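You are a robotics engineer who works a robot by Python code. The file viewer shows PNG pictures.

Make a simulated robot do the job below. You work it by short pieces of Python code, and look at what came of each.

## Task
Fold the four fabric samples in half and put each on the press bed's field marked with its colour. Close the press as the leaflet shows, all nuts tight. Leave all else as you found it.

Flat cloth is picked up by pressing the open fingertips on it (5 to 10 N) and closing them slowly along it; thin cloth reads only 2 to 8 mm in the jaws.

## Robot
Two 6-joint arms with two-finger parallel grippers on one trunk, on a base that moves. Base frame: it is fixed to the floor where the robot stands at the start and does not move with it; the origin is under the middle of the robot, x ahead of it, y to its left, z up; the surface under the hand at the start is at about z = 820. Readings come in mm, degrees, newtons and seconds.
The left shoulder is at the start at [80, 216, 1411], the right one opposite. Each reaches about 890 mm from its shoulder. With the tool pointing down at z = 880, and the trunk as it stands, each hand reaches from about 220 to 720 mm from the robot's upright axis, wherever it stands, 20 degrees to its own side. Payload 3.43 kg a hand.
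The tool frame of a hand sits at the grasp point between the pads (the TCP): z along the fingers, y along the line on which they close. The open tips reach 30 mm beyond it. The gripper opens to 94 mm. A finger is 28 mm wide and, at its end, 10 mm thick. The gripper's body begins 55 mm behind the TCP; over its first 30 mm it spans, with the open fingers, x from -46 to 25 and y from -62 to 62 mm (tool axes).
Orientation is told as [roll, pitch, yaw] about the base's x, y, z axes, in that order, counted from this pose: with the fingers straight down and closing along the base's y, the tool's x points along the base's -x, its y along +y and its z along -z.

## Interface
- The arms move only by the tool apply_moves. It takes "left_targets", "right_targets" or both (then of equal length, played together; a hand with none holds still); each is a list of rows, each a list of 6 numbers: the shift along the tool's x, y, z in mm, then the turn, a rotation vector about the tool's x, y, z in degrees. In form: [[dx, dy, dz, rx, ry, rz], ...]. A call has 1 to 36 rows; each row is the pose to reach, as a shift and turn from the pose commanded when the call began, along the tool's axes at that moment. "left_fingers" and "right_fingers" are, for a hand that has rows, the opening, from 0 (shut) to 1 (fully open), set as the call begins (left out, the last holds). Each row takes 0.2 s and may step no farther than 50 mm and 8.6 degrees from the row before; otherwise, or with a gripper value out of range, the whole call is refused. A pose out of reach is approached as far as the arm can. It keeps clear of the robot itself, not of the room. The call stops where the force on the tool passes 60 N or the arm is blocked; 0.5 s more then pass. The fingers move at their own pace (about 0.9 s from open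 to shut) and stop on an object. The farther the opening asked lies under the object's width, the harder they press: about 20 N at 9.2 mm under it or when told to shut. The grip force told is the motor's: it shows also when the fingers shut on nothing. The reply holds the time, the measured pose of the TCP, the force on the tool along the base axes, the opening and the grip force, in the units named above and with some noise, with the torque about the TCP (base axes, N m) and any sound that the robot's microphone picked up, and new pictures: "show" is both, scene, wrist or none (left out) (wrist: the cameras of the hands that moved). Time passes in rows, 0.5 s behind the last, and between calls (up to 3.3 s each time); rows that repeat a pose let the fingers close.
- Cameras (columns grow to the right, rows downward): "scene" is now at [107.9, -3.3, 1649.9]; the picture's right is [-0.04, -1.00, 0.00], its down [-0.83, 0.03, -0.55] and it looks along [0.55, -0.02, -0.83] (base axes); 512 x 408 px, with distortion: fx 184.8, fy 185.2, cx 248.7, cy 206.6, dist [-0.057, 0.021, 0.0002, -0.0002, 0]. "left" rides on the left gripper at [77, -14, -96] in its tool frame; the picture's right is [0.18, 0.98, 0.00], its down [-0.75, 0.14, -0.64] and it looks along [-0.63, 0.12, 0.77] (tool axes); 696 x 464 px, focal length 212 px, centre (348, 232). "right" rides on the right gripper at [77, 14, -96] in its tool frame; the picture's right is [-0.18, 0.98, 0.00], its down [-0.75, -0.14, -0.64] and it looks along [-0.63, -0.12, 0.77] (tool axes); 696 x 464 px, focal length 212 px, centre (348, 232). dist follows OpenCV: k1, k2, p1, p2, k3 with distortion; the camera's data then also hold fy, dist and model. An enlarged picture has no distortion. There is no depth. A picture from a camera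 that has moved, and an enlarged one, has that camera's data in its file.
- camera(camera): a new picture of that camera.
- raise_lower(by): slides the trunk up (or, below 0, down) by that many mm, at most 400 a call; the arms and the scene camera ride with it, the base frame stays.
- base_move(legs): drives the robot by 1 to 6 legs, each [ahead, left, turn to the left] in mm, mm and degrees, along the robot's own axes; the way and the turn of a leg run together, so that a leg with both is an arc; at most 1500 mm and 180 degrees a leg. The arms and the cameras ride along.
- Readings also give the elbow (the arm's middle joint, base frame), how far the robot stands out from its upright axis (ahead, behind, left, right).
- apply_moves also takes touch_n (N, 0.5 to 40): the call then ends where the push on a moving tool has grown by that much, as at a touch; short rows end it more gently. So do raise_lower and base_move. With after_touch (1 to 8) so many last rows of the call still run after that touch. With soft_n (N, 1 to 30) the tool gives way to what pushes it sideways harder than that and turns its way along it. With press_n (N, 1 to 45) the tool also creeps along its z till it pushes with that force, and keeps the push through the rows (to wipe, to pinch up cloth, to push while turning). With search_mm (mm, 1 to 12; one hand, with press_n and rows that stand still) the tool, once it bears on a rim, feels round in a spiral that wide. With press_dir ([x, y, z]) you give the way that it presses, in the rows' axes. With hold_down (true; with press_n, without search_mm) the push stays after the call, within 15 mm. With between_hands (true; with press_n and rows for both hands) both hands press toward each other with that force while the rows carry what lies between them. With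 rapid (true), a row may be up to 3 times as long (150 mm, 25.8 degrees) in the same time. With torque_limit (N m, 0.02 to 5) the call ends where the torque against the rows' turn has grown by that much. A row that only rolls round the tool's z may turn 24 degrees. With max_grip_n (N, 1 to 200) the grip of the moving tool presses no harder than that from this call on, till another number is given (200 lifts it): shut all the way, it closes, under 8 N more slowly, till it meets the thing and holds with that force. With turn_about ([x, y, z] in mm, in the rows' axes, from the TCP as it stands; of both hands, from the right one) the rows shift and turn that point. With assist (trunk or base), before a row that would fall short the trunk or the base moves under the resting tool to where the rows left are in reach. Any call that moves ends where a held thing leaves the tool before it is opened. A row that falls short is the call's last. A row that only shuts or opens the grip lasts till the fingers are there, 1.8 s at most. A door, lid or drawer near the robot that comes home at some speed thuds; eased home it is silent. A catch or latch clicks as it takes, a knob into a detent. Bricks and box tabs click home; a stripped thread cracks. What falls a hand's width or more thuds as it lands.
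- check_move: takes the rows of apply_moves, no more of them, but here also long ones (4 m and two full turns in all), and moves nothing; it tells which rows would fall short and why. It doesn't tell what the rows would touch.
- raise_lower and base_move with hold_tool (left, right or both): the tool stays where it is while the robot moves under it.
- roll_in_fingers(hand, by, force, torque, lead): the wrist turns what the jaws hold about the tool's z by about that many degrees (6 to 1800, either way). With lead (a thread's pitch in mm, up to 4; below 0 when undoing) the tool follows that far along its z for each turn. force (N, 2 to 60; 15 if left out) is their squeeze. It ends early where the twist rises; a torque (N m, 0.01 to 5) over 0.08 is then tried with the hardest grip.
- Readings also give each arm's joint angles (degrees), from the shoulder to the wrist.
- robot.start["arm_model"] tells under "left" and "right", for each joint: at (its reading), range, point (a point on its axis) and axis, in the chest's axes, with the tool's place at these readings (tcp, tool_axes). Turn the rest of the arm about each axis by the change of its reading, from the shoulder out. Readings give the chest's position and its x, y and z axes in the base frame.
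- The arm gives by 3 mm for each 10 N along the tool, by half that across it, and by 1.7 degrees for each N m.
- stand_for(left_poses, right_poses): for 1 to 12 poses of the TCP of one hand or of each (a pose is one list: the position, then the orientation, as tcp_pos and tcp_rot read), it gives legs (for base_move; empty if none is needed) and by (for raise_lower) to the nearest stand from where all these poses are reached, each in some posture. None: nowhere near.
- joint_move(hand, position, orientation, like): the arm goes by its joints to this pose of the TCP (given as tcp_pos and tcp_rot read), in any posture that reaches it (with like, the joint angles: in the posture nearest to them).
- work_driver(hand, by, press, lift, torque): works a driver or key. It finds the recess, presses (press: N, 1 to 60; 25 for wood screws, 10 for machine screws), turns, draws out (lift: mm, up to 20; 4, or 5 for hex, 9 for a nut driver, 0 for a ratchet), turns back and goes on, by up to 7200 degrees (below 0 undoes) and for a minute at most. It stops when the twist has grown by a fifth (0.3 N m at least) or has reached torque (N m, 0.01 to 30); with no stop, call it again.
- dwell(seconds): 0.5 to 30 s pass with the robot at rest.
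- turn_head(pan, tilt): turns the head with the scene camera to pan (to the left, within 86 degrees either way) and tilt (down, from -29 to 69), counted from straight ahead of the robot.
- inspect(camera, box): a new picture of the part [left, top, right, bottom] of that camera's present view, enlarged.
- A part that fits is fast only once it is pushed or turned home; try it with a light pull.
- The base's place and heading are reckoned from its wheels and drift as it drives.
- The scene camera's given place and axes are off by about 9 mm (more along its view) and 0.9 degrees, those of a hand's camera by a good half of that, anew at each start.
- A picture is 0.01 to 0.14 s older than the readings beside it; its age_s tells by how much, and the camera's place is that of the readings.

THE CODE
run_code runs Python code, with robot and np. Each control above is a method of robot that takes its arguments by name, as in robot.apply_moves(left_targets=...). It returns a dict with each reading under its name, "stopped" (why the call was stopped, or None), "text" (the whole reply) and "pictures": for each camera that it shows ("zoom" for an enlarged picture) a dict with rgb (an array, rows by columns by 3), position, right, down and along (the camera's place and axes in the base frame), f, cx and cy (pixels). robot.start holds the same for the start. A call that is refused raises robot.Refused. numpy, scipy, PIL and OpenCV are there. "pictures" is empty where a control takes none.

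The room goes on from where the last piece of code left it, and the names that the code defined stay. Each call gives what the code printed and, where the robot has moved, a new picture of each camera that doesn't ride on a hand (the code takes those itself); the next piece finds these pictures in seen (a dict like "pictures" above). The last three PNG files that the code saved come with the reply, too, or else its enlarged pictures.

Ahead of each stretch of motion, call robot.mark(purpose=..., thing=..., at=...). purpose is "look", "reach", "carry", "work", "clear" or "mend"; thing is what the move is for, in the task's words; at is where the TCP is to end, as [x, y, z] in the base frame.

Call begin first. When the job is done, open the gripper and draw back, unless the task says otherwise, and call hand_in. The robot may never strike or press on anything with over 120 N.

Request:
begin()

```text
The code runs in /workdir/runs/start0.
time: 0.0
left_tcp_pos: [545.5, 126.5, 973.9]
left_tcp_rot: [0.0, 0.0, 0.0]
left_wrist_force: [0.0, 0.0, 0.0]
left_torque: [0.0, 0.0, 0.0]
left_width: 94.0
left_finger_force: 0.1
left_joint angles: [-10.8, 21.5, 0.0, 91.8, 0.0, -113.3, 10.8]
left_elbow: [244.0, 184.0, 1087.0]
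right_tcp_pos: [524.3, -338.2, 927.8]
right_tcp_rot: [0.0, 0.0, -0.1]
right_wrist_force: [0.0, 0.0, 0.0]
right_torque: [0.0, 0.0, 0.0]
right_width: 94.0
right_finger_force: 0.0
right_joint angles: [15.4, 17.8, 0.0, 89.0, 0.0, -106.8, -15.3]
right_elbow: [221.0, -254.0, 1077.0]
trunk travel left (down, up): [-742.0, 98.0]
robot x, y, heading: [-2.1, 1.4, -0.2]
stands out: [590.0, 330.0, 300.0, 400.0]
chest position: [0.4, -0.1, 1410.7]
chest axes: [[1.0, 0.0, -0.0002], [0.0, 1.0, 0.0], [0.0002, 0.0, 1.0]]
head pan, tilt: [-2.4, 56.5]
at 0 s; pictures: scene
```

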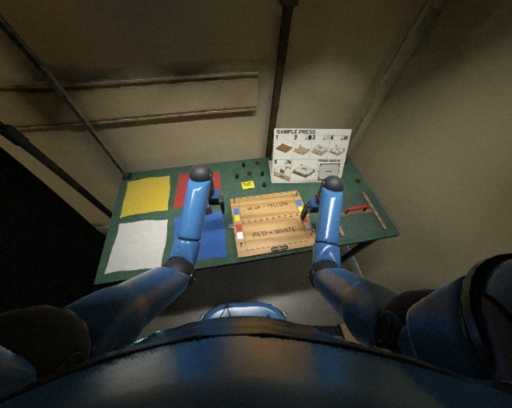

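```python
from PIL import Image
import cv2
def save(p, name, scale=1):
    im=Image.fromarray(np.asarray(p['rgb']).astype(np.uint8))
    if scale!=1: im=im.resize((int(im.width*scale),int(im.height*scale)),Image.LANCZOS)
    im.save(name)
print(robot.start.keys())
r=robot.inspect(camera='scene',box=[265,120,360,190]); 
z=r['pictures']['zoom']; print({k:v for k,v in z.items() if k!='rgb'}, z['rgb'].shape)
save(z,'a.png')
r=robot.inspect(camera='scene',box=[215,150,335,265]); save(r['pictures']['zoom'],'b.png')
r=robot.inspect(camera='scene',box=[90,150,240,290]); save(r['pictures']['zoom'],'c.png')
print(robot.start['arm_model'])
```

```text
dict_keys(['stopped', 'text', 'time', 'left_tcp_pos', 'left_tcp_rot', 'left_wrist_force', 'left_torque', 'left_width', 'left_finger_force', 'left_joint angles', 'left_elbow', 'right_tcp_pos', 'right_tcp_rot', 'right_wrist_force', 'right_torque', 'right_width', 'right_finger_force', 'right_joint angles', 'right_elbow', 'trunk travel left (down, up)', 'robot x, y, heading', 'stands out', 'chest position', 'chest axes', 'head pan, tilt', 'pictures', 'arm_model'])
{'position': array([ 107.9,   -3.3, 1649.9]), 'right': array([-0.0416, -0.9991,  0.    ]), 'down': array([-0.8334,  0.0348, -0.5516]), 'along': array([ 0.5511, -0.0229, -0.8341]), 'f': 964.2, 'cx': -85.3, 'cy': 479.7, 'age_s': 0.03} (410, 512, 3)
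{'left': {'at': [-10.83, 21.53, 0.0, 91.83, 0.0, -113.34, 10.83], 'range': [[-107.0, 107.0], [-66.0, 124.0], [0.0, 0.0], [2.0, 147.0], [-164.0, 164.0], [-115.0, 115.0], [-172.0, 172.0]], 'point': [[79.6, 215.7, 102.1], [79.7, 215.7, 0.2], [118.9, 208.2, -100.9], [244.2, 184.2, -323.3], [350.2, 163.9, -317.0], [544.9, 126.7, -231.3], [544.9, 126.6, -301.3]], 'axis': [[-0.0002, 0.0, 1.0], [-0.188, -0.9822, 0.0], [0.0, 0.0, 0.0], [-0.188, -0.9822, 0.0], [-0.9016, 0.1726, -0.3967], [-0.188, -0.9822, 0.0], [-0.0006, 0.0001, 1.0]], 'slides': [False, False, False, False, False, False, False], 'tcp': [545.0, 126.6, -436.3], 'tool_axes': [[-1.0, 0.0001, -0.0006], [0.0001, 1.0, -0.0001], [0.0006, -0.0001, -1.0]]}, 'right': {'at': [15.43, 17.79, 0.0, 88.97, 0.01, -106.76, -15.33], 'range': [[-107.0, 107.0], [-66.0, 124.0], [0.0, 0.0], [2.0, 147.0], [-164.0, 164.0], [-115.0, 115.0], [-172.0, 172.0]], 'point': [[79.6, -215.6, 102.1], [79.7, -215.6, 0.2], [111.7, -224.4, -103.3], [220.4, -254.4, -333.5], [324.5, -283.1, -339.7], [523.8, -338.1, -277.4], [523.8, -338.1, -347.4]], 'axis': [[0.0002, 0.0, -1.0], [-0.266, -0.964, 0.0], [0.0, 0.0, 0.0], [-0.266, -0.964, 0.0], [0.923, -0.2547, 0.2885], [-0.2659, -0.964, -0.0002], [0.0001, 0.0002, -1.0]], 'slides': [False, False, False, False, False, False, False], 'tcp': [523.8, -338.1, -482.4], 'tool_axes': [[-1.0, 0.0016, -0.0001], [0.0016, 1.0, 0.0002], [0.0001, 0.0002, -1.0]]}}
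at 0 s; pictures: a.png, b.png, c.png
```

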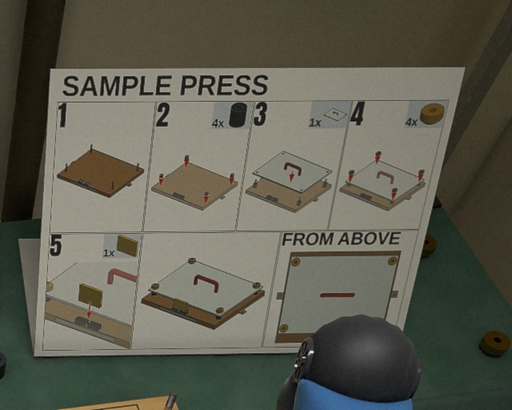

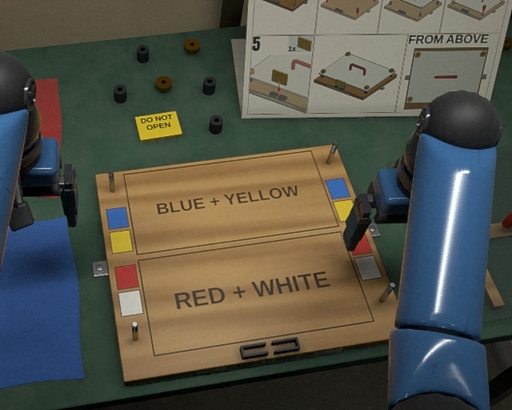

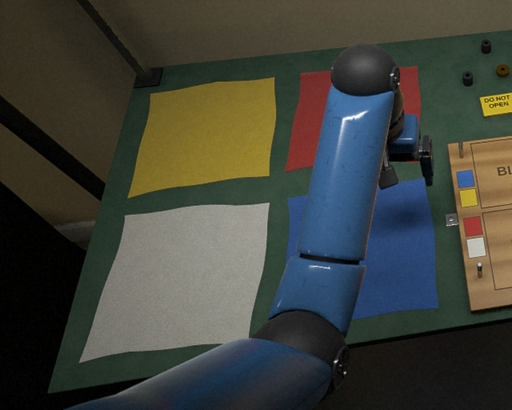

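```python
r=robot.inspect(camera='scene',box=[270,124,315,160]); save(r['pictures']['zoom'],'a.png',1.5)
r=robot.inspect(camera='scene',box=[308,124,356,160]); save(r['pictures']['zoom'],'b.png',1.5)
r=robot.inspect(camera='scene',box=[268,153,320,188]); save(r['pictures']['zoom'],'c.png',1.5)
```

```text
at 0 s; pictures: a.png, b.png, c.png
```

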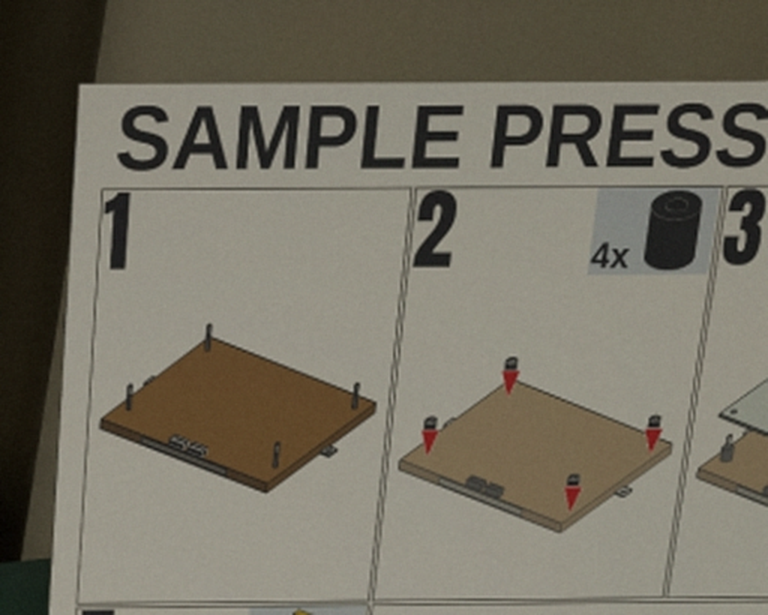

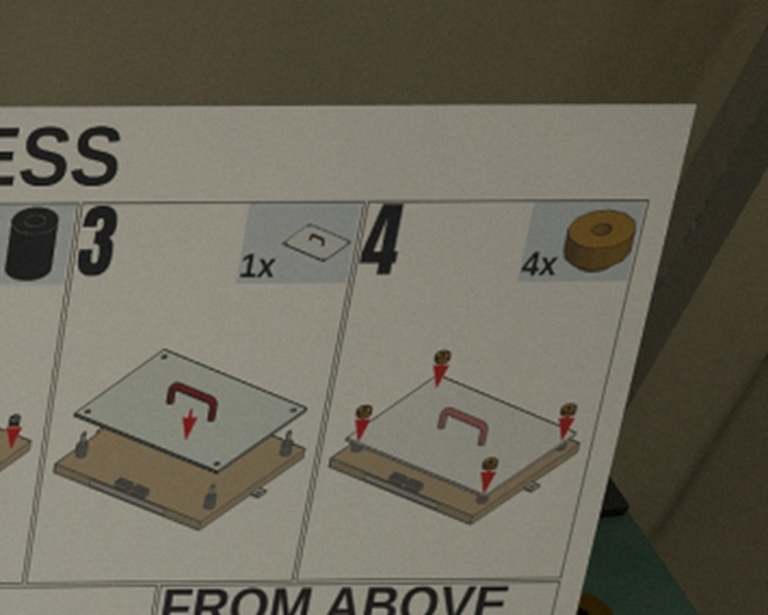

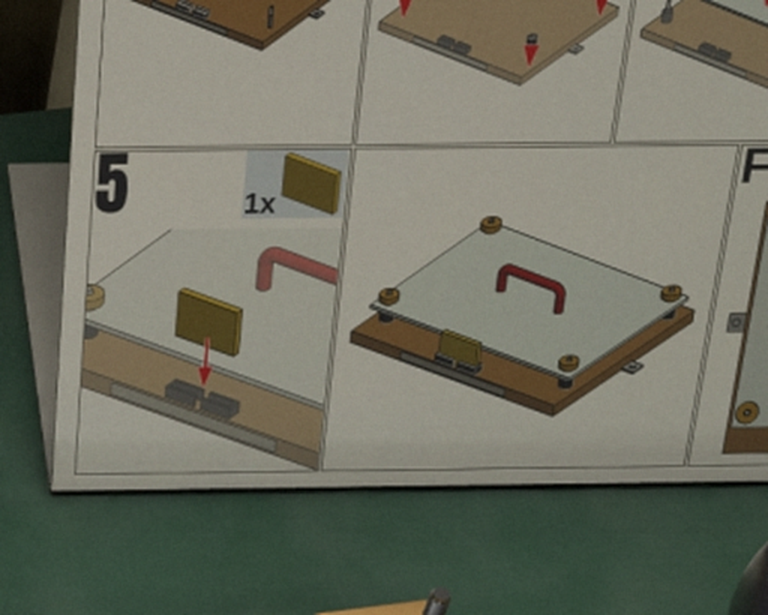

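```python
r=robot.inspect(camera='scene',box=[320,165,410,255]); save(r['pictures']['zoom'],'a.png',1.5)
L0=robot.camera(camera='left')['pictures']['left']; save(L0,'b.png',1.5)
R0=robot.camera(camera='right')['pictures']['right']; save(R0,'c.png',1.5)
for p in (L0,R0): print({k:v for k,v in p.items() if k!='rgb'})
```

```text
{'position': array([ 469.3,  112. , 1070.8]), 'right': array([-0.1845,  0.9828, -0.    ]), 'down': array([0.7534, 0.1415, 0.6423]), 'along': array([ 0.6312,  0.1185, -0.7666]), 'f': 211.5, 'cx': 348.0, 'cy': 232.0, 'age_s': 0.03}
{'position': array([ 447.6, -324.2, 1024.4]), 'right': array([1.850e-01, 9.827e-01, 2.000e-04]), 'down': array([ 0.7535, -0.142 ,  0.6419]), 'along': array([ 0.6308, -0.1185, -0.7668]), 'f': 211.5, 'cx': 348.0, 'cy': 232.0, 'age_s': 0.018}
at 0 s; pictures: a.png, b.png, c.png
```

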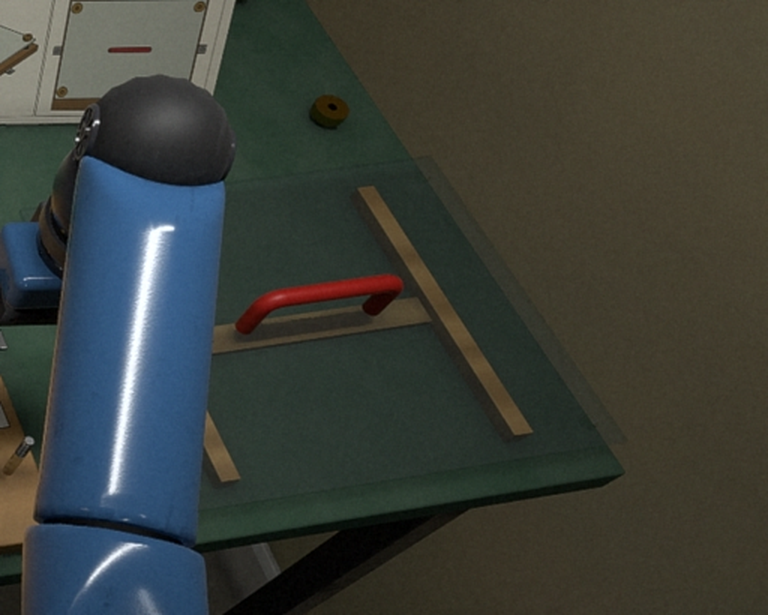

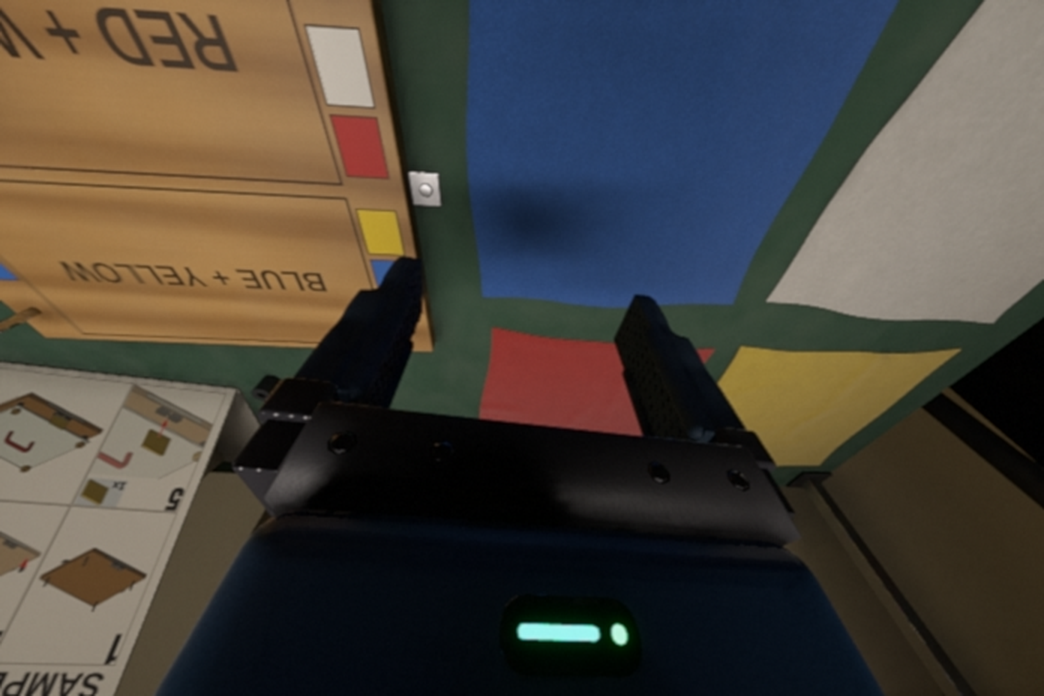

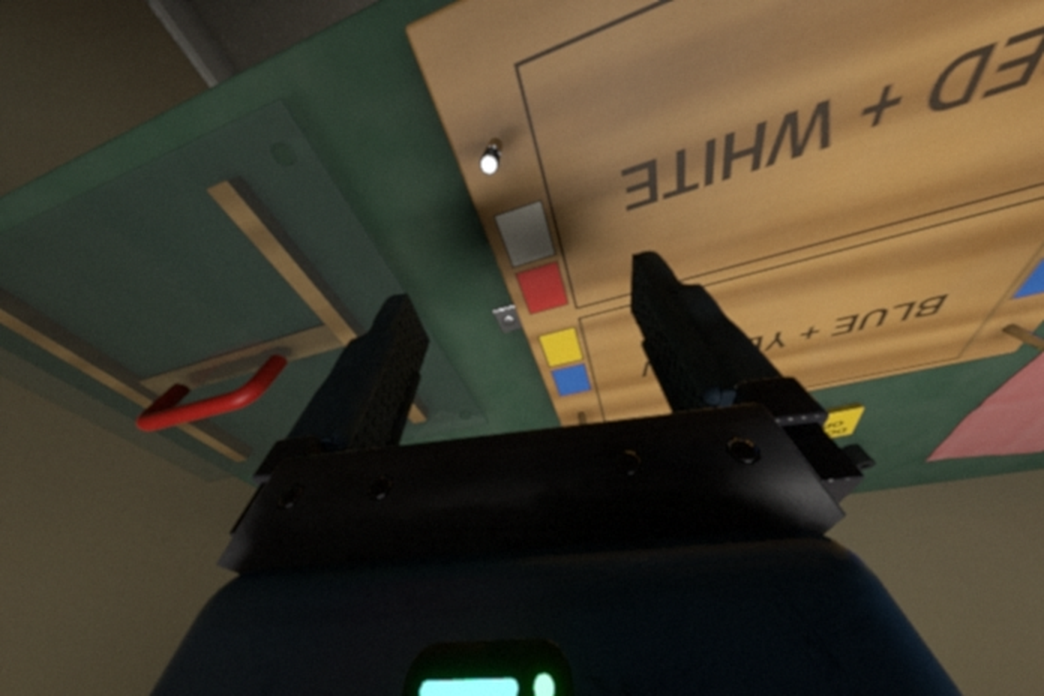

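```python
from scipy.spatial.transform import Rotation as Rot
def ray(p,u,v):
    f=p['f']; fy=p.get('fy',f)
    x=(u-p['cx'])/f; y=(v-p['cy'])/fy
    if p.get('dist') is not None:
        K=np.array([[f,0,p['cx']],[0,fy,p['cy']],[0,0,1.]])
        q=cv2.undistortPointsIter(np.array([[[u,v]]],float),K,np.array(p['dist'],float),None,None,(3,50,1e-9))[0,0]
        x,y=q
    d=np.array(p['along'])+x*np.array(p['right'])+y*np.array(p['down'])
    return d/np.linalg.norm(d)
def hit(p,u,v,z):
    d=ray(p,u,v); o=np.array(p['position'],float)
    return o+d*(z-o[2])/d[2]
def proj(p,X):
    X=np.atleast_2d(np.array(X,float))-np.array(p['position'])
    x=X@np.array(p['right']); y=X@np.array(p['down']); w=X@np.array(p['along'])
    x=x/w;y=y/w
    if p.get('dist') is not None:
        k1,k2,p1,p2,k3=p['dist']; r2=x*x+y*y; s=1+k1*r2+k2*r2**2+k3*r2**3
        x,y=x*s+2*p1*x*y+p2*(r2+2*x*x), y*s+p1*(r2+2*y*y)+2*p2*x*y
    return np.stack([p['cx']+p['f']*x,p['cy']+p.get('fy',p['f'])*y],-1)
def tri(obs):
    A=np.zeros((3,3));b=np.zeros(3)
    for p,u,v in obs:
        d=ray(p,u,v);M=np.eye(3)-np.outer(d,d);A+=M;b+=M@np.array(p['position'])
    X=np.linalg.solve(A,b)
    return X,[float(np.linalg.norm(np.cross(ray(p,u,v),X-np.array(p['position'])))) for p,u,v in obs]
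def ortho(p,x0,x1,y0,y1,z,s=1.0,grid=50,name=None):
    # top view: up=+x, left=+y
    xs=np.arange(x1,x0,-1/s); ys=np.arange(y1,y0,-1/s)
    XX,YY=np.meshgrid(xs,ys,indexing='ij')
    P=np.stack([XX.ravel(),YY.ravel(),np.full(XX.size,z)],1)
    uv=proj(p,P).astype(np.float32)
    bad=((P-np.array(p['position']))@np.array(p['along']))<=0
    uv[bad]=-100
    im=cv2.remap(np.asarray(p['rgb']).astype(np.uint8),uv[:,0].reshape(XX.shape),uv[:,1].reshape(XX.shape),cv2.INTER_CUBIC)
    im=np.ascontiguousarray(im)
    if grid:
        ov=im.copy()
        for x in np.arange(np.ceil(x0/grid)*grid,x1,grid):
            r=int(round((x1-x)*s)); cv2.line(ov,(0,r),(im.shape[1],r),(255,255,255),1)
        for y in np.arange(np.ceil(y0/grid)*grid,y1,grid):
            c=int(round((y1-y)*s)); cv2.line(ov,(c,0),(c,im.shape[0]),(255,255,255),1)
        im=cv2.addWeighted(im,0.78,ov,0.22,0)
        for x in np.arange(np.ceil(x0/grid)*grid,x1,grid):
            r=int(round((x1-x)*s)); cv2.putText(im,str(int(x)),(2,r-2),0,0.38,(0,255,255),1)
        for y in np.arange(np.ceil(y0/grid)*grid,y1,grid):
            c=int(round((y1-y)*s)); cv2.putText(im,str(int(y)),(c+2,11),0,0.38,(0,255,255),1)
    if name: Image.fromarray(im).save(name)
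    return im
def zoom(cam,box):
    return robot.inspect(camera=cam,box=[float(b) for b in box])['pictures']['zoom']
np.set_printoptions(precision=1,suppress=True,linewidth=160)
S0=robot.camera(camera='scene')['pictures']['scene']
print({k:v for k,v in S0.items() if k!='rgb'})
Z1=zoom('scene',[90,140,250,290]); Z2=zoom('scene',[215,150,335,265]); Z3=zoom('scene',[300,140,410,255])
ortho(Z1,250,1000,0,750,820,1.3,name='a.png')
ortho(Z2,300,1000,-450,150,820,1.4,name='b.png')
ortho(Z3,300,1000,-900,-250,820,1.4,name='c.png')
```

```text
{'position': array([ 107.9,   -3.3, 1649.9]), 'right': array([-0., -1.,  0.]), 'down': array([-0.8,  0. , -0.6]), 'along': array([ 0.6, -0. , -0.8]), 'f': 184.8, 'cx': 248.7, 'cy': 206.6, 'fy': 185.2, 'dist': array([-0.1,  0. ,  0. , -0. ,  0. ]), 'model': 'radial', 'age_s': 0.03}
at 0 s; pictures: a.png, b.png, c.png
```

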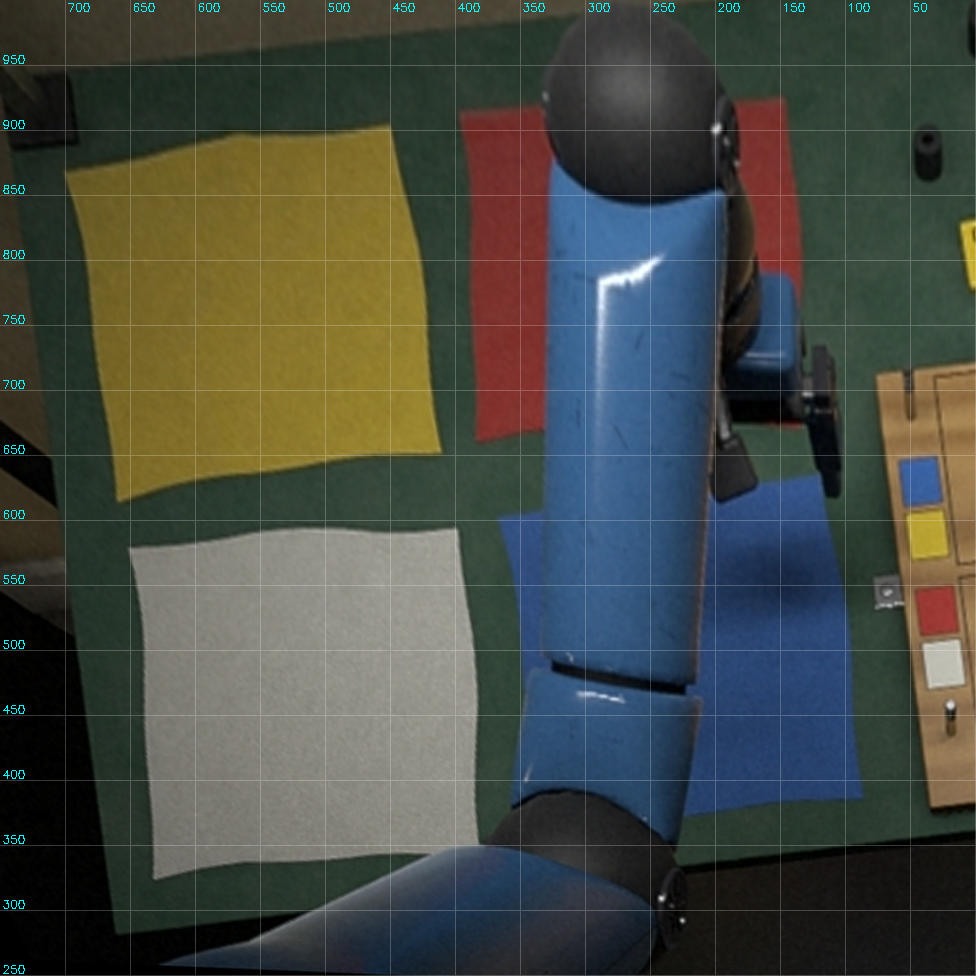

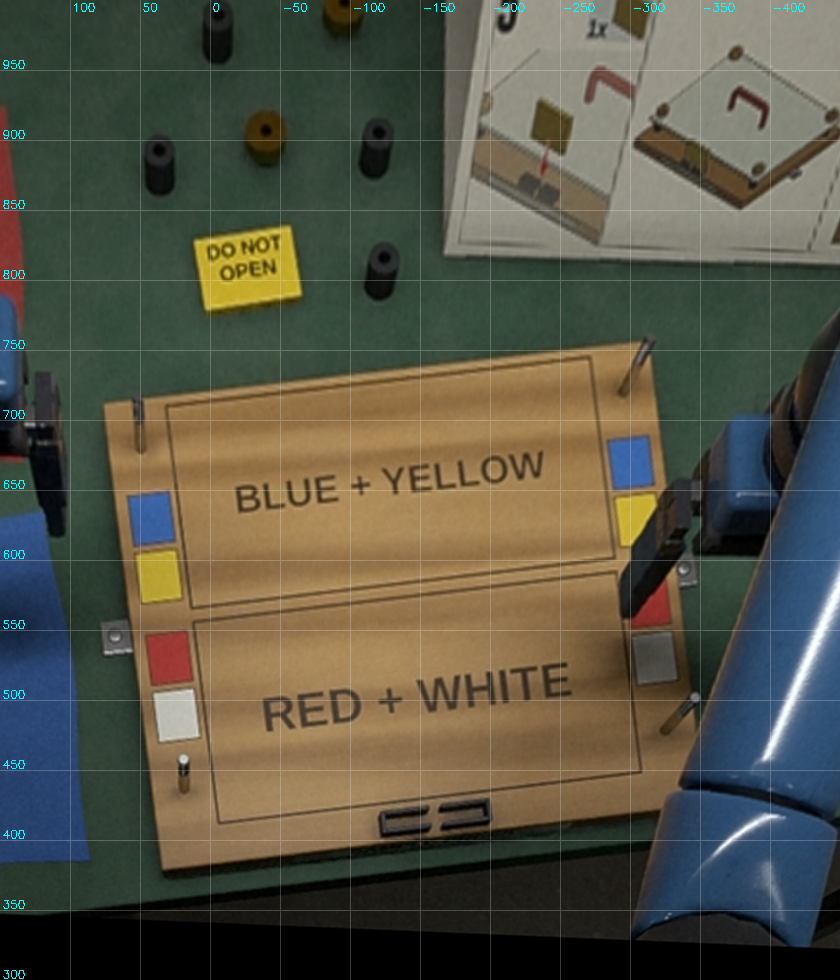

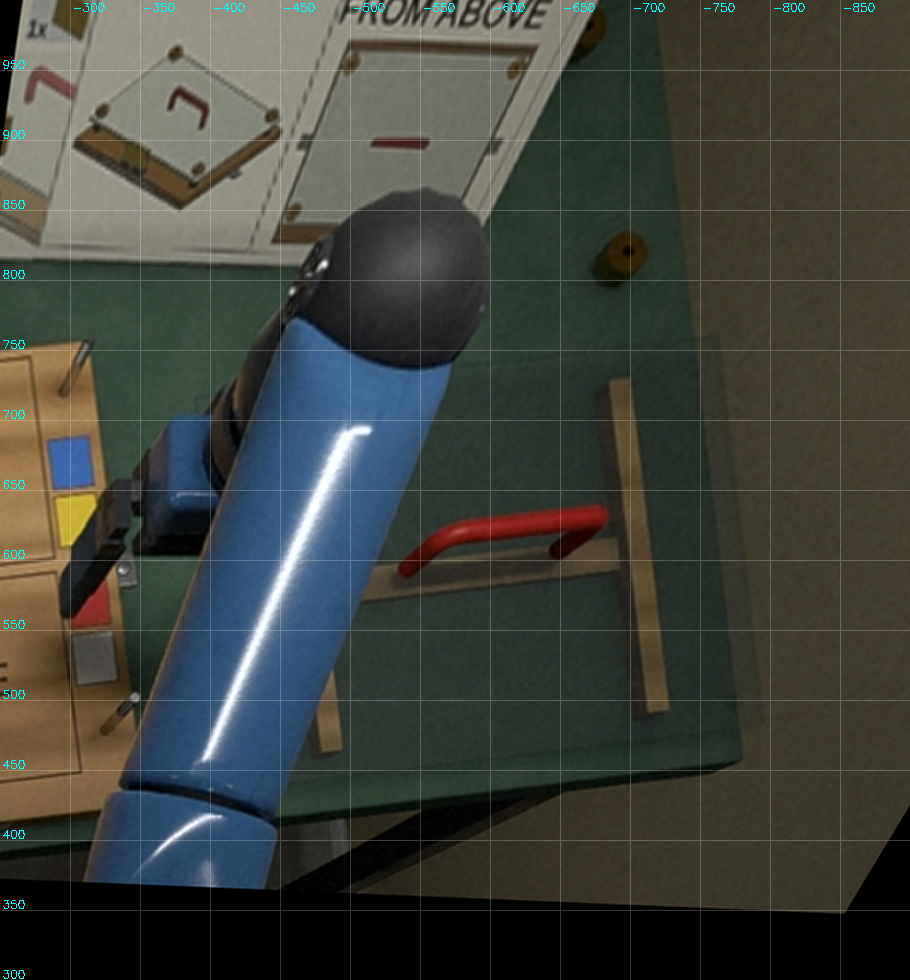

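```python
Za=zoom('scene',[228,153,276,195]); save(Za,'a.png',1.8)
Zb=zoom('scene',[335,135,375,195]); save(Zb,'b.png',1.8)
save(S0,'c.png',2.2)
for P in ([900,-40,850],[990,-95,850],[975,-665,850],[815,-695,850],[880,700,850],[900,420,850],[600,-600,900]):
    hand='left_poses' if P[1]>-200 else 'right_poses'
    r=robot.stand_for(**{hand:[P+[0,0,0]]}); print(P,{k:v for k,v in r.items() if k not in('pictures',)})
```

```text
[900, -40, 850] {'stopped': None, 'text': 'legs: [[225.0, -75.0, 0.0], [0.0, 0.0, -15.0]]\nby: -200.0', 'legs': [[225.0, -75.0, 0.0], [0.0, 0.0, -15.0]], 'by': -200.0}
[990, -95, 850] {'stopped': None, 'text': 'legs: [[150.0, -75.0, 0.0], [0.0, 0.0, -60.0]]\nby: -200.0', 'legs': [[150.0, -75.0, 0.0], [0.0, 0.0, -60.0]], 'by': -200.0}
[975, -665, 850] {'stopped': None, 'text': 'legs: None\nby: None', 'legs': None, 'by': None}
[815, -695, 850] {'stopped': None, 'text': 'legs: [[225.0, -75.0, 0.0], [0.0, 0.0, 15.0]]\nby: -200.0', 'legs': [[225.0, -75.0, 0.0], [0.0, 0.0, 15.0]], 'by': -200.0}
[880, 700, 850] {'stopped': None, 'text': 'legs: [[150.0, 300.0, 0.0], [0.0, 0.0, -30.0]]\nby: -200.0', 'legs': [[150.0, 300.0, 0.0], [0.0, 0.0, -30.0]], 'by': -200.0}
[900, 420, 850] {'stopped': None, 'text': 'legs: [[150.0, 225.0, 0.0], [0.0, 0.0, -30.0]]\nby: -200.0', 'legs': [[150.0, 225.0, 0.0], [0.0, 0.0, -30.0]], 'by': -200.0}
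[600, -600, 900] {'stopped': None, 'text': 'legs: [[225.0, -75.0, 0.0]]\nby: 0.0', 'legs': [[225.0, -75.0, 0.0]], 'by': 0.0}
at 0 s; pictures: scene, a.png, b.png, c.png
```

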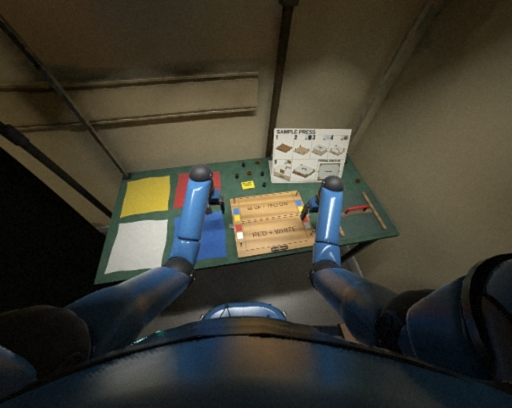

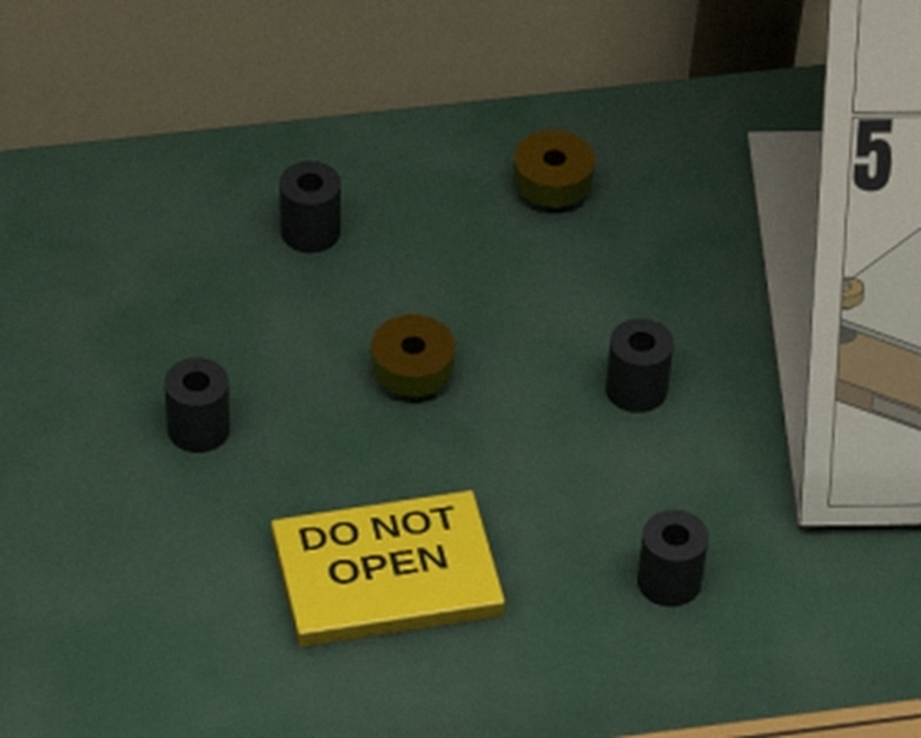

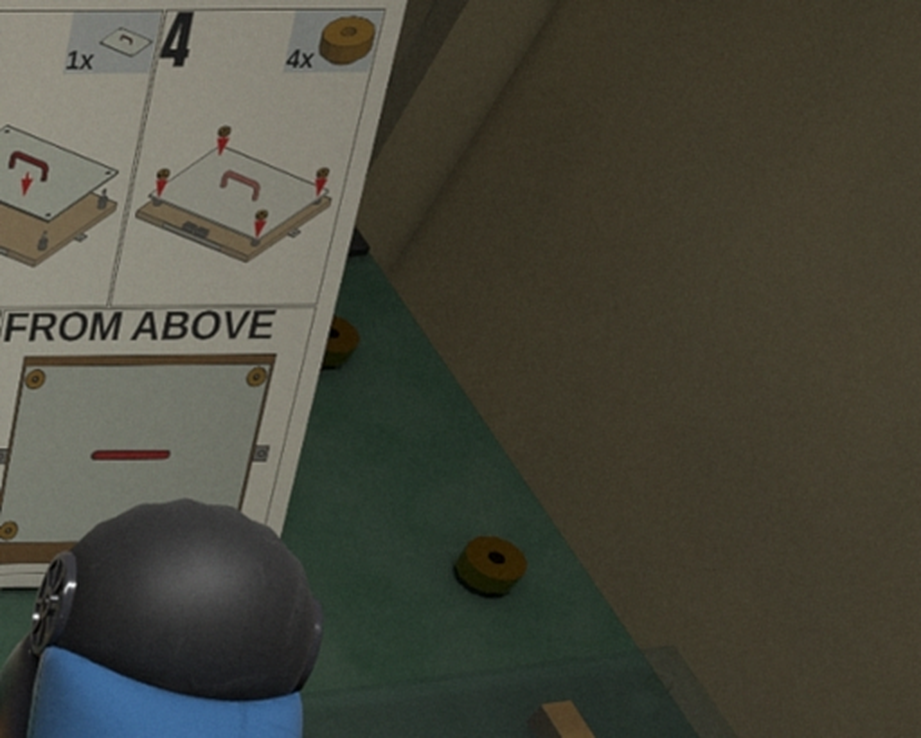

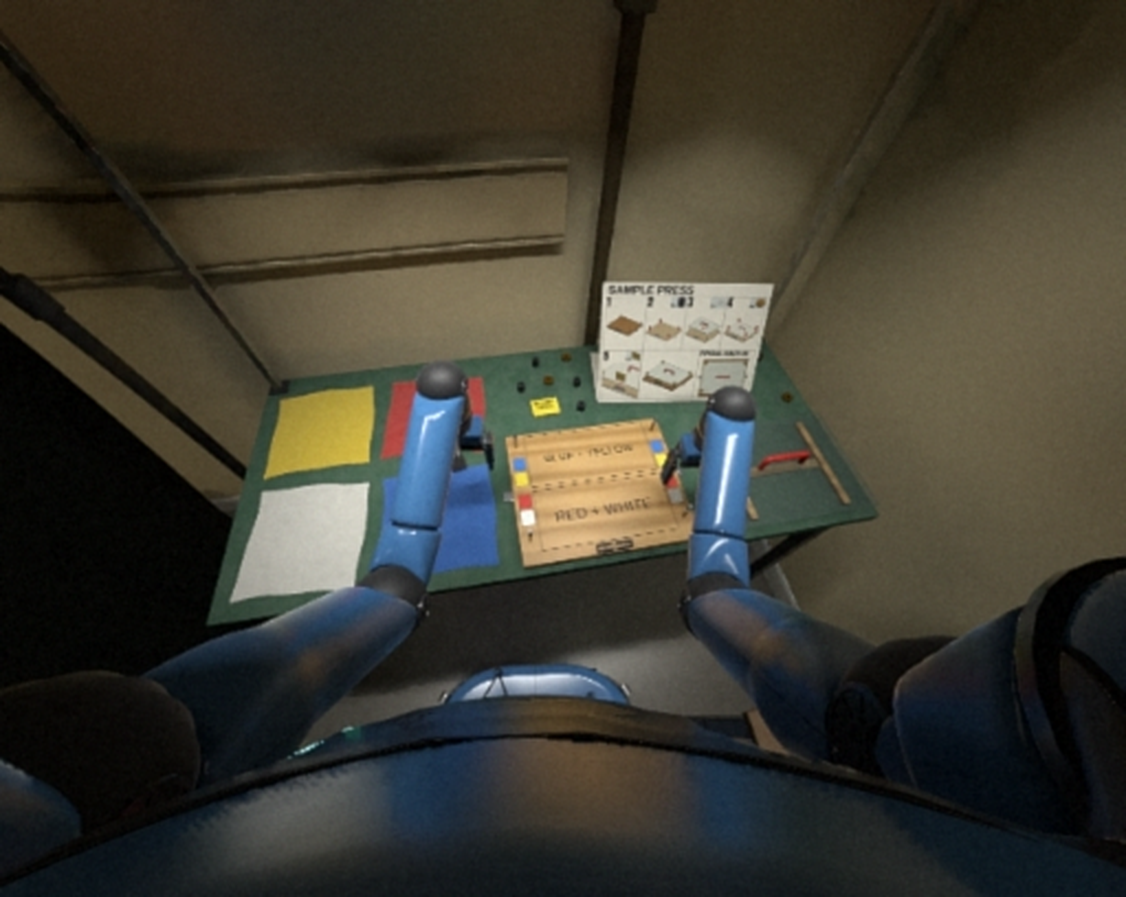

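```python
robot.mark(purpose='look',thing='floor left of the robot, before driving',at=[545,126,974])
r=robot.turn_head(pan=62,tilt=52); SL=r['pictures']['scene']
def bright(p,name,scale=2,g=0.55):
    a=(np.asarray(p['rgb'])/255.)**g*255
    Image.fromarray(a.astype(np.uint8)).resize((int(a.shape[1]*scale),int(a.shape[0]*scale)),Image.LANCZOS).save(name)
bright(SL,'a.png')
ZL=zoom('scene',[200,120,440,330]); save(ZL,'b.png',1.8)
print(r['text'])
```

```text
time: 1.8
left_tcp_pos: [545.5, 126.5, 973.9]
left_tcp_rot: [0.0, 0.0, 0.0]
left_wrist_force: [0.0, 0.1, 0.0]
left_torque: [-0.02, 0.01, 0.0]
left_width: 94.0
left_finger_force: 0.1
left_joint angles: [-10.8, 21.5, 0.0, 91.8, 0.0, -113.3, 10.8]
left_elbow: [244.0, 184.0, 1087.0]
right_tcp_pos: [524.3, -338.2, 927.8]
right_tcp_rot: [0.0, 0.0, -0.1]
right_wrist_force: [0.0, 0.0, 0.0]
right_torque: [0.0, -0.01, 0.0]
right_width: 94.0
right_finger_force: 0.1
right_joint angles: [15.4, 17.8, 0.0, 89.0, 0.0, -106.8, -15.3]
right_elbow: [221.0, -254.0, 1077.0]
trunk travel left (down, up): [-742.0, 98.0]
robot x, y, heading: [-2.1, 1.4, -0.2]
stands out: [590.0, 330.0, 300.0, 400.0]
chest position: [0.3, -0.1, 1410.7]
chest axes: [[1.0, 0.0, -0.0002], [0.0, 1.0, 0.0], [0.0002, 0.0, 1.0]]
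head pan, tilt: [62.0, 52.0]
at 2 s; pictures: scene, a.png, b.png
```

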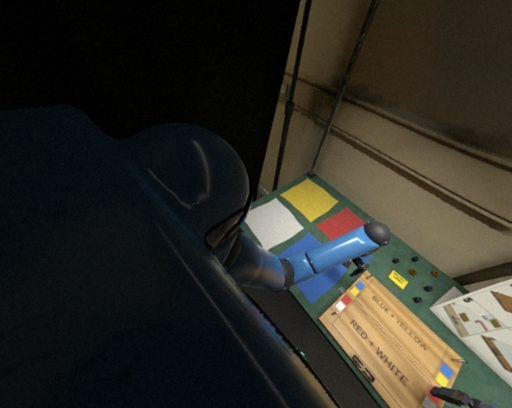

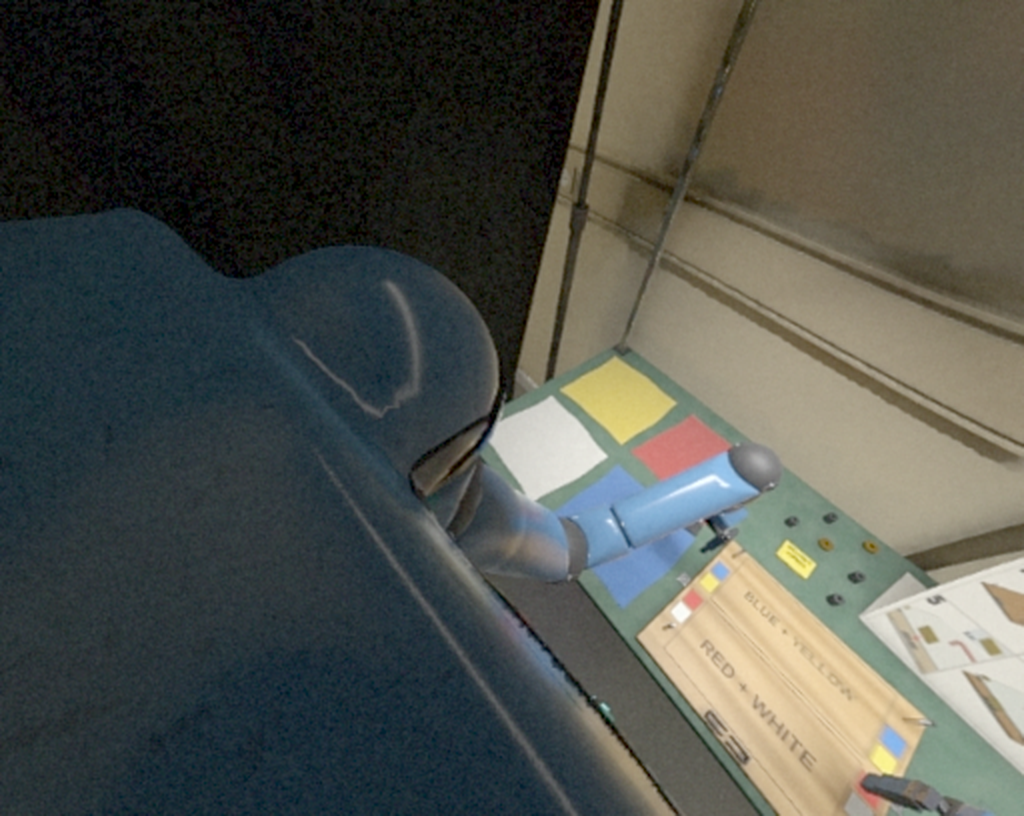

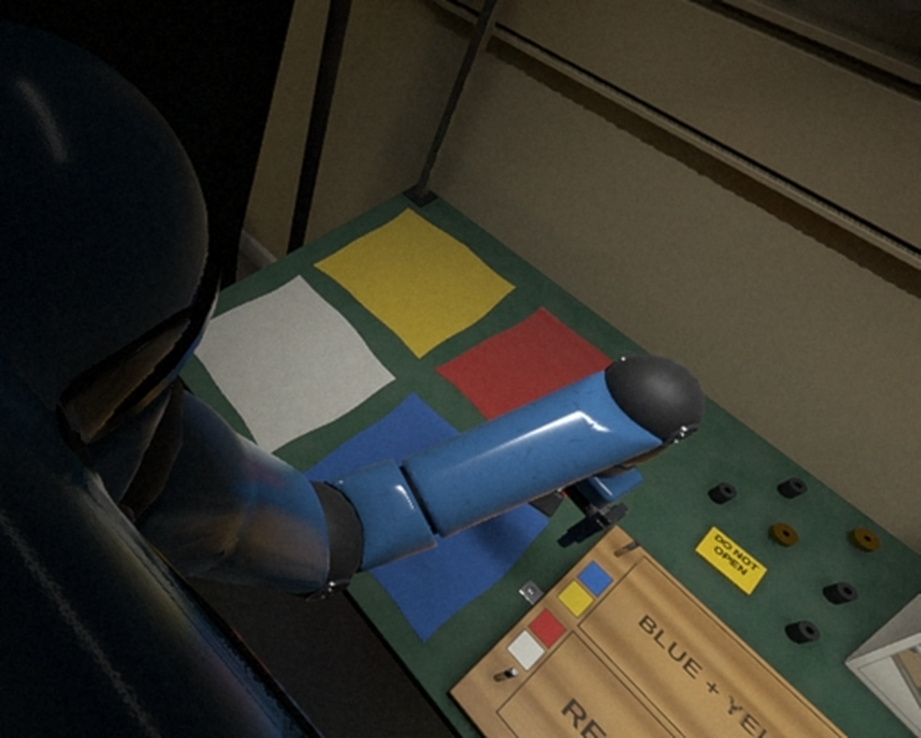

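```python
R0m=np.diag([-1.,1,-1])
def rpy2R(r): return Rot.from_euler('xyz',r,degrees=True).as_matrix()@R0m
def R2rpy(R): return Rot.from_matrix(R@R0m).as_euler('xyz',degrees=True)
AM=robot.start['arm_model']
def fk(hand,q,pts=False):
    m=AM[hand]; R=np.eye(3); t=np.zeros(3); out=[]
    for i in range(7):
        a=np.array(m['axis'][i]); p=np.array(m['point'][i]); out.append(R@p+t)
        if np.linalg.norm(a)<.5: continue
        Ri=Rot.from_rotvec(a/np.linalg.norm(a)*np.radians(q[i]-m['at'][i])).as_matrix()
        t=R@(p-Ri@p)+t; R=R@Ri
    P=R@np.array(m['tcp'])+t; T=R@np.array(m['tool_axes']).T
    return (P,T,out) if pts else (P,T)
from scipy.optimize import least_squares
def ik(hand,P,T,stand,q0=None):
    # stand=(x,y,heading,chest z)
    Rb=Rot.from_euler('z',stand[2],degrees=True).as_matrix()
    Pc=Rb.T@(np.array(P)-np.array([stand[0],stand[1],stand[3]])); Tc=Rb.T@T
    m=AM[hand]; idx=[0,1,3,4,5,6]; q=np.array(q0 if q0 is not None else m['at'],float)
    lo=np.array([m['range'][i][0] for i in idx]); hi=np.array([m['range'][i][1] for i in idx])
    def f(x):
        qq=q.copy(); qq[idx]=x; p,t=fk(hand,qq)
        return np.r_[p-Pc,Rot.from_matrix(t@Tc.T).as_rotvec()*300]
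    s=least_squares(f,np.clip(q[idx],lo+.1,hi-.1),bounds=(lo,hi),max_nfev=60)
    q[idx]=s.x; o=fk(hand,q,True)[2]
    return q,float(np.linalg.norm(s.fun)),o[3]
Lz=zoom('left',[150,0,330,240]); save(Lz,'a.png',1.3)
Rz=zoom('right',[260,0,440,290]); save(Rz,'b.png',1.3)
print(Lz['rgb'].shape,Rz['rgb'].shape)
Lz2=zoom('left',[290,120,660,330]); save(Lz2,'c.png',1.3)
for z in (150,250,350,600): print(z,hit(S0,245,302,z),hit(S0,201,318,z),hit(S0,287,316,z))
```

```text
(464, 696, 3) (464, 696, 3)
150 [263.9  17.4 150. ] [172.  331.5 150. ] [ 159.6 -277.5  150. ]
250 [253.5  16.  250. ] [167.7 309.1 250. ] [ 156.2 -259.2  250. ]
350 [243.1  14.7 350. ] [163.5 286.8 350. ] [ 152.7 -240.9  350. ]
600 [217.1  11.2 600. ] [152.8 231.  600. ] [ 144.1 -195.2  600. ]
at 2 s; pictures: a.png, b.png, c.png
```

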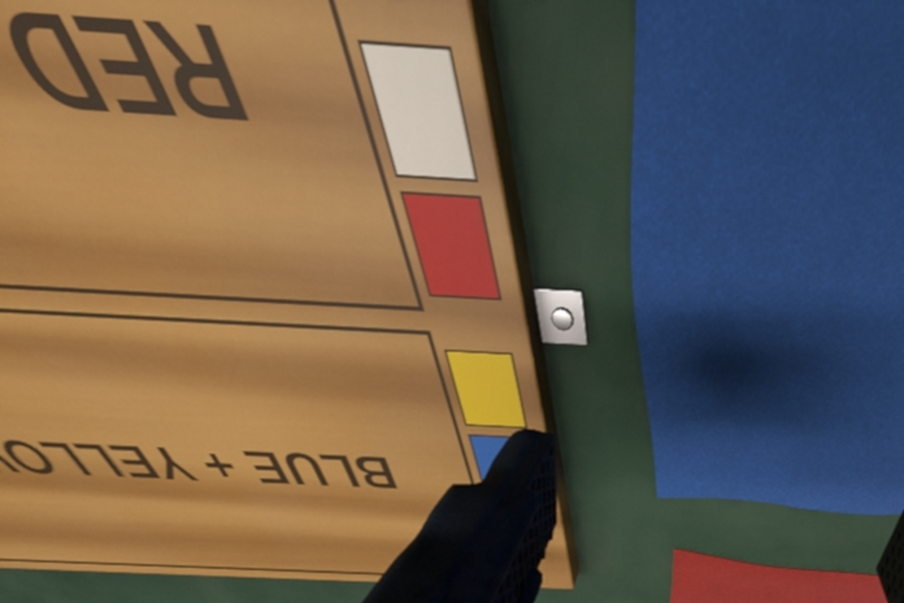

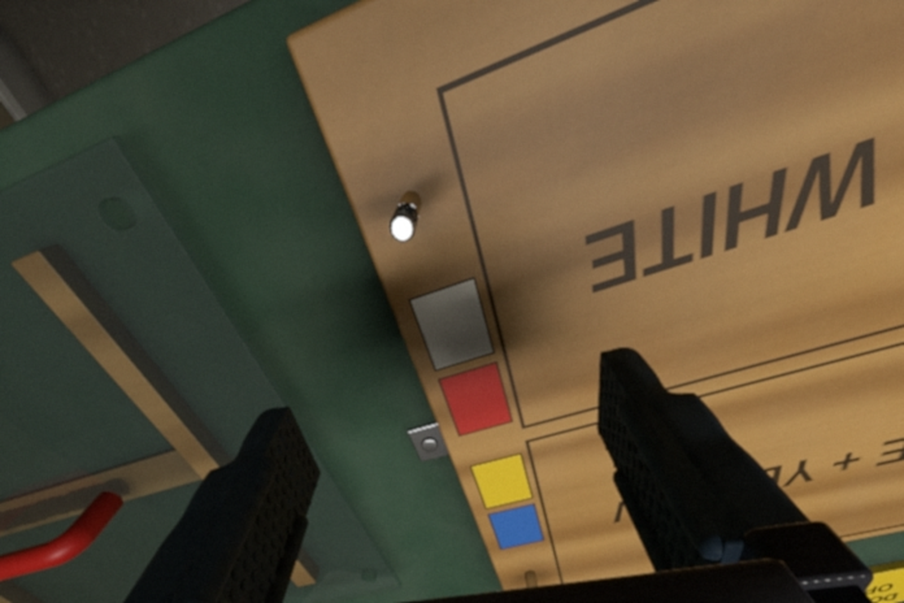

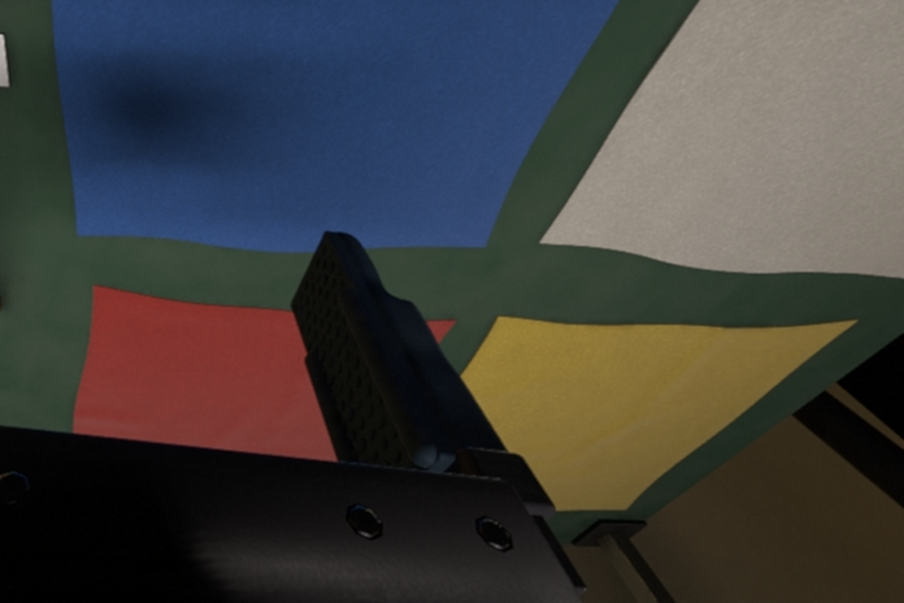

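```python
k=1/1.3
for z in (820,838):
    print('z',z)
    for n,(p,u,v) in dict(nf_FL=(Lz,420,309),ff_NL=(Lz,430,332),screwL=(Lz,562,318),blueFR=(Lz,657,497),redNR=(Lz,675,549),bedFL=(Lz,574,588),w1=(Lz,361,42),w2=(Lz,450,47),w3=(Lz,477,181),w4=(Lz,395,175),
       nf_NR=(Rz,440,90),nf_FR=(Rz,523,427),ff_NR=(Rz,527,442),bedNR=(Rz,288,40),screwR=(Rz,429,443),blueFL=(Lz2,487,247),whiteFR=(Lz2,540,243),yelNR=(Lz2,498,317),yelNL=(Lz2,857,321),redNL=(Lz2,456,321)).items():
        print(n,hit(p,u*k,v*k,z))
ortho(ZL,250,1000,-50,750,820,1.3,name='a.png')
ortho(L0,400,950,-250,650,820,1.1,name='b.png')
ortho(R0,350,800,-750,50,838,1.2,name='c.png')
```

```text
z 820
nf_FL [548.8  -5.9 820. ]
ff_NL [557.7  -3.2 820. ]
screwL [541.2  54.  820. ]
blueFR [622.7 104.  820. ]
redNR [655.6 118.  820. ]
bedFL [696.9  60.2 820. ]
w1 [467.6 -11.  820. ]
w2 [463.3  17.9 820. ]
w3 [498.7  22.9 820. ]
w4 [502.5  -7.1 820. ]
nf_NR [ 440.7 -325.8  820. ]
nf_FR [ 584.3 -308.2  820. ]
ff_NR [ 594.7 -306.8  820. ]
bedNR [ 419.4 -372.5  820. ]
screwR [ 585.2 -361.1  820. ]
blueFL [587.6 333.3 820. ]
whiteFR [579.7 361.  820. ]
yelNR [632.9 371.4 820. ]
yelNL [593.8 597.4 820. ]
redNL [640.8 347.2 820. ]
z 838
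nf_FL [543.1   2.5 838. ]
ff_NL [551.4   5.  838. ]
screwL [536.   58.2 838. ]
blueFR [611.7 104.5 838. ]
redNR [642.2 117.5 838. ]
bedFL [680.6  63.9 838. ]
w1 [467.7  -2.1 838. ]
w2 [463.8  24.7 838. ]
w3 [496.6  29.3 838. ]
w4 [500.1   1.5 838. ]
nf_NR [ 441.3 -325.6  838. ]
nf_FR [ 572.3 -309.6  838. ]
ff_NR [ 581.8 -308.3  838. ]
bedNR [ 421.9 -368.2  838. ]
screwR [ 573.1 -357.8  838. ]
blueFL [579.1 317.4 838. ]
whiteFR [571.8 343.1 838. ]
yelNR [621.2 352.7 838. ]
yelNL [584.9 562.6 838. ]
redNL [628.5 330.3 838. ]
at 2 s; pictures: a.png, b.png, c.png
```

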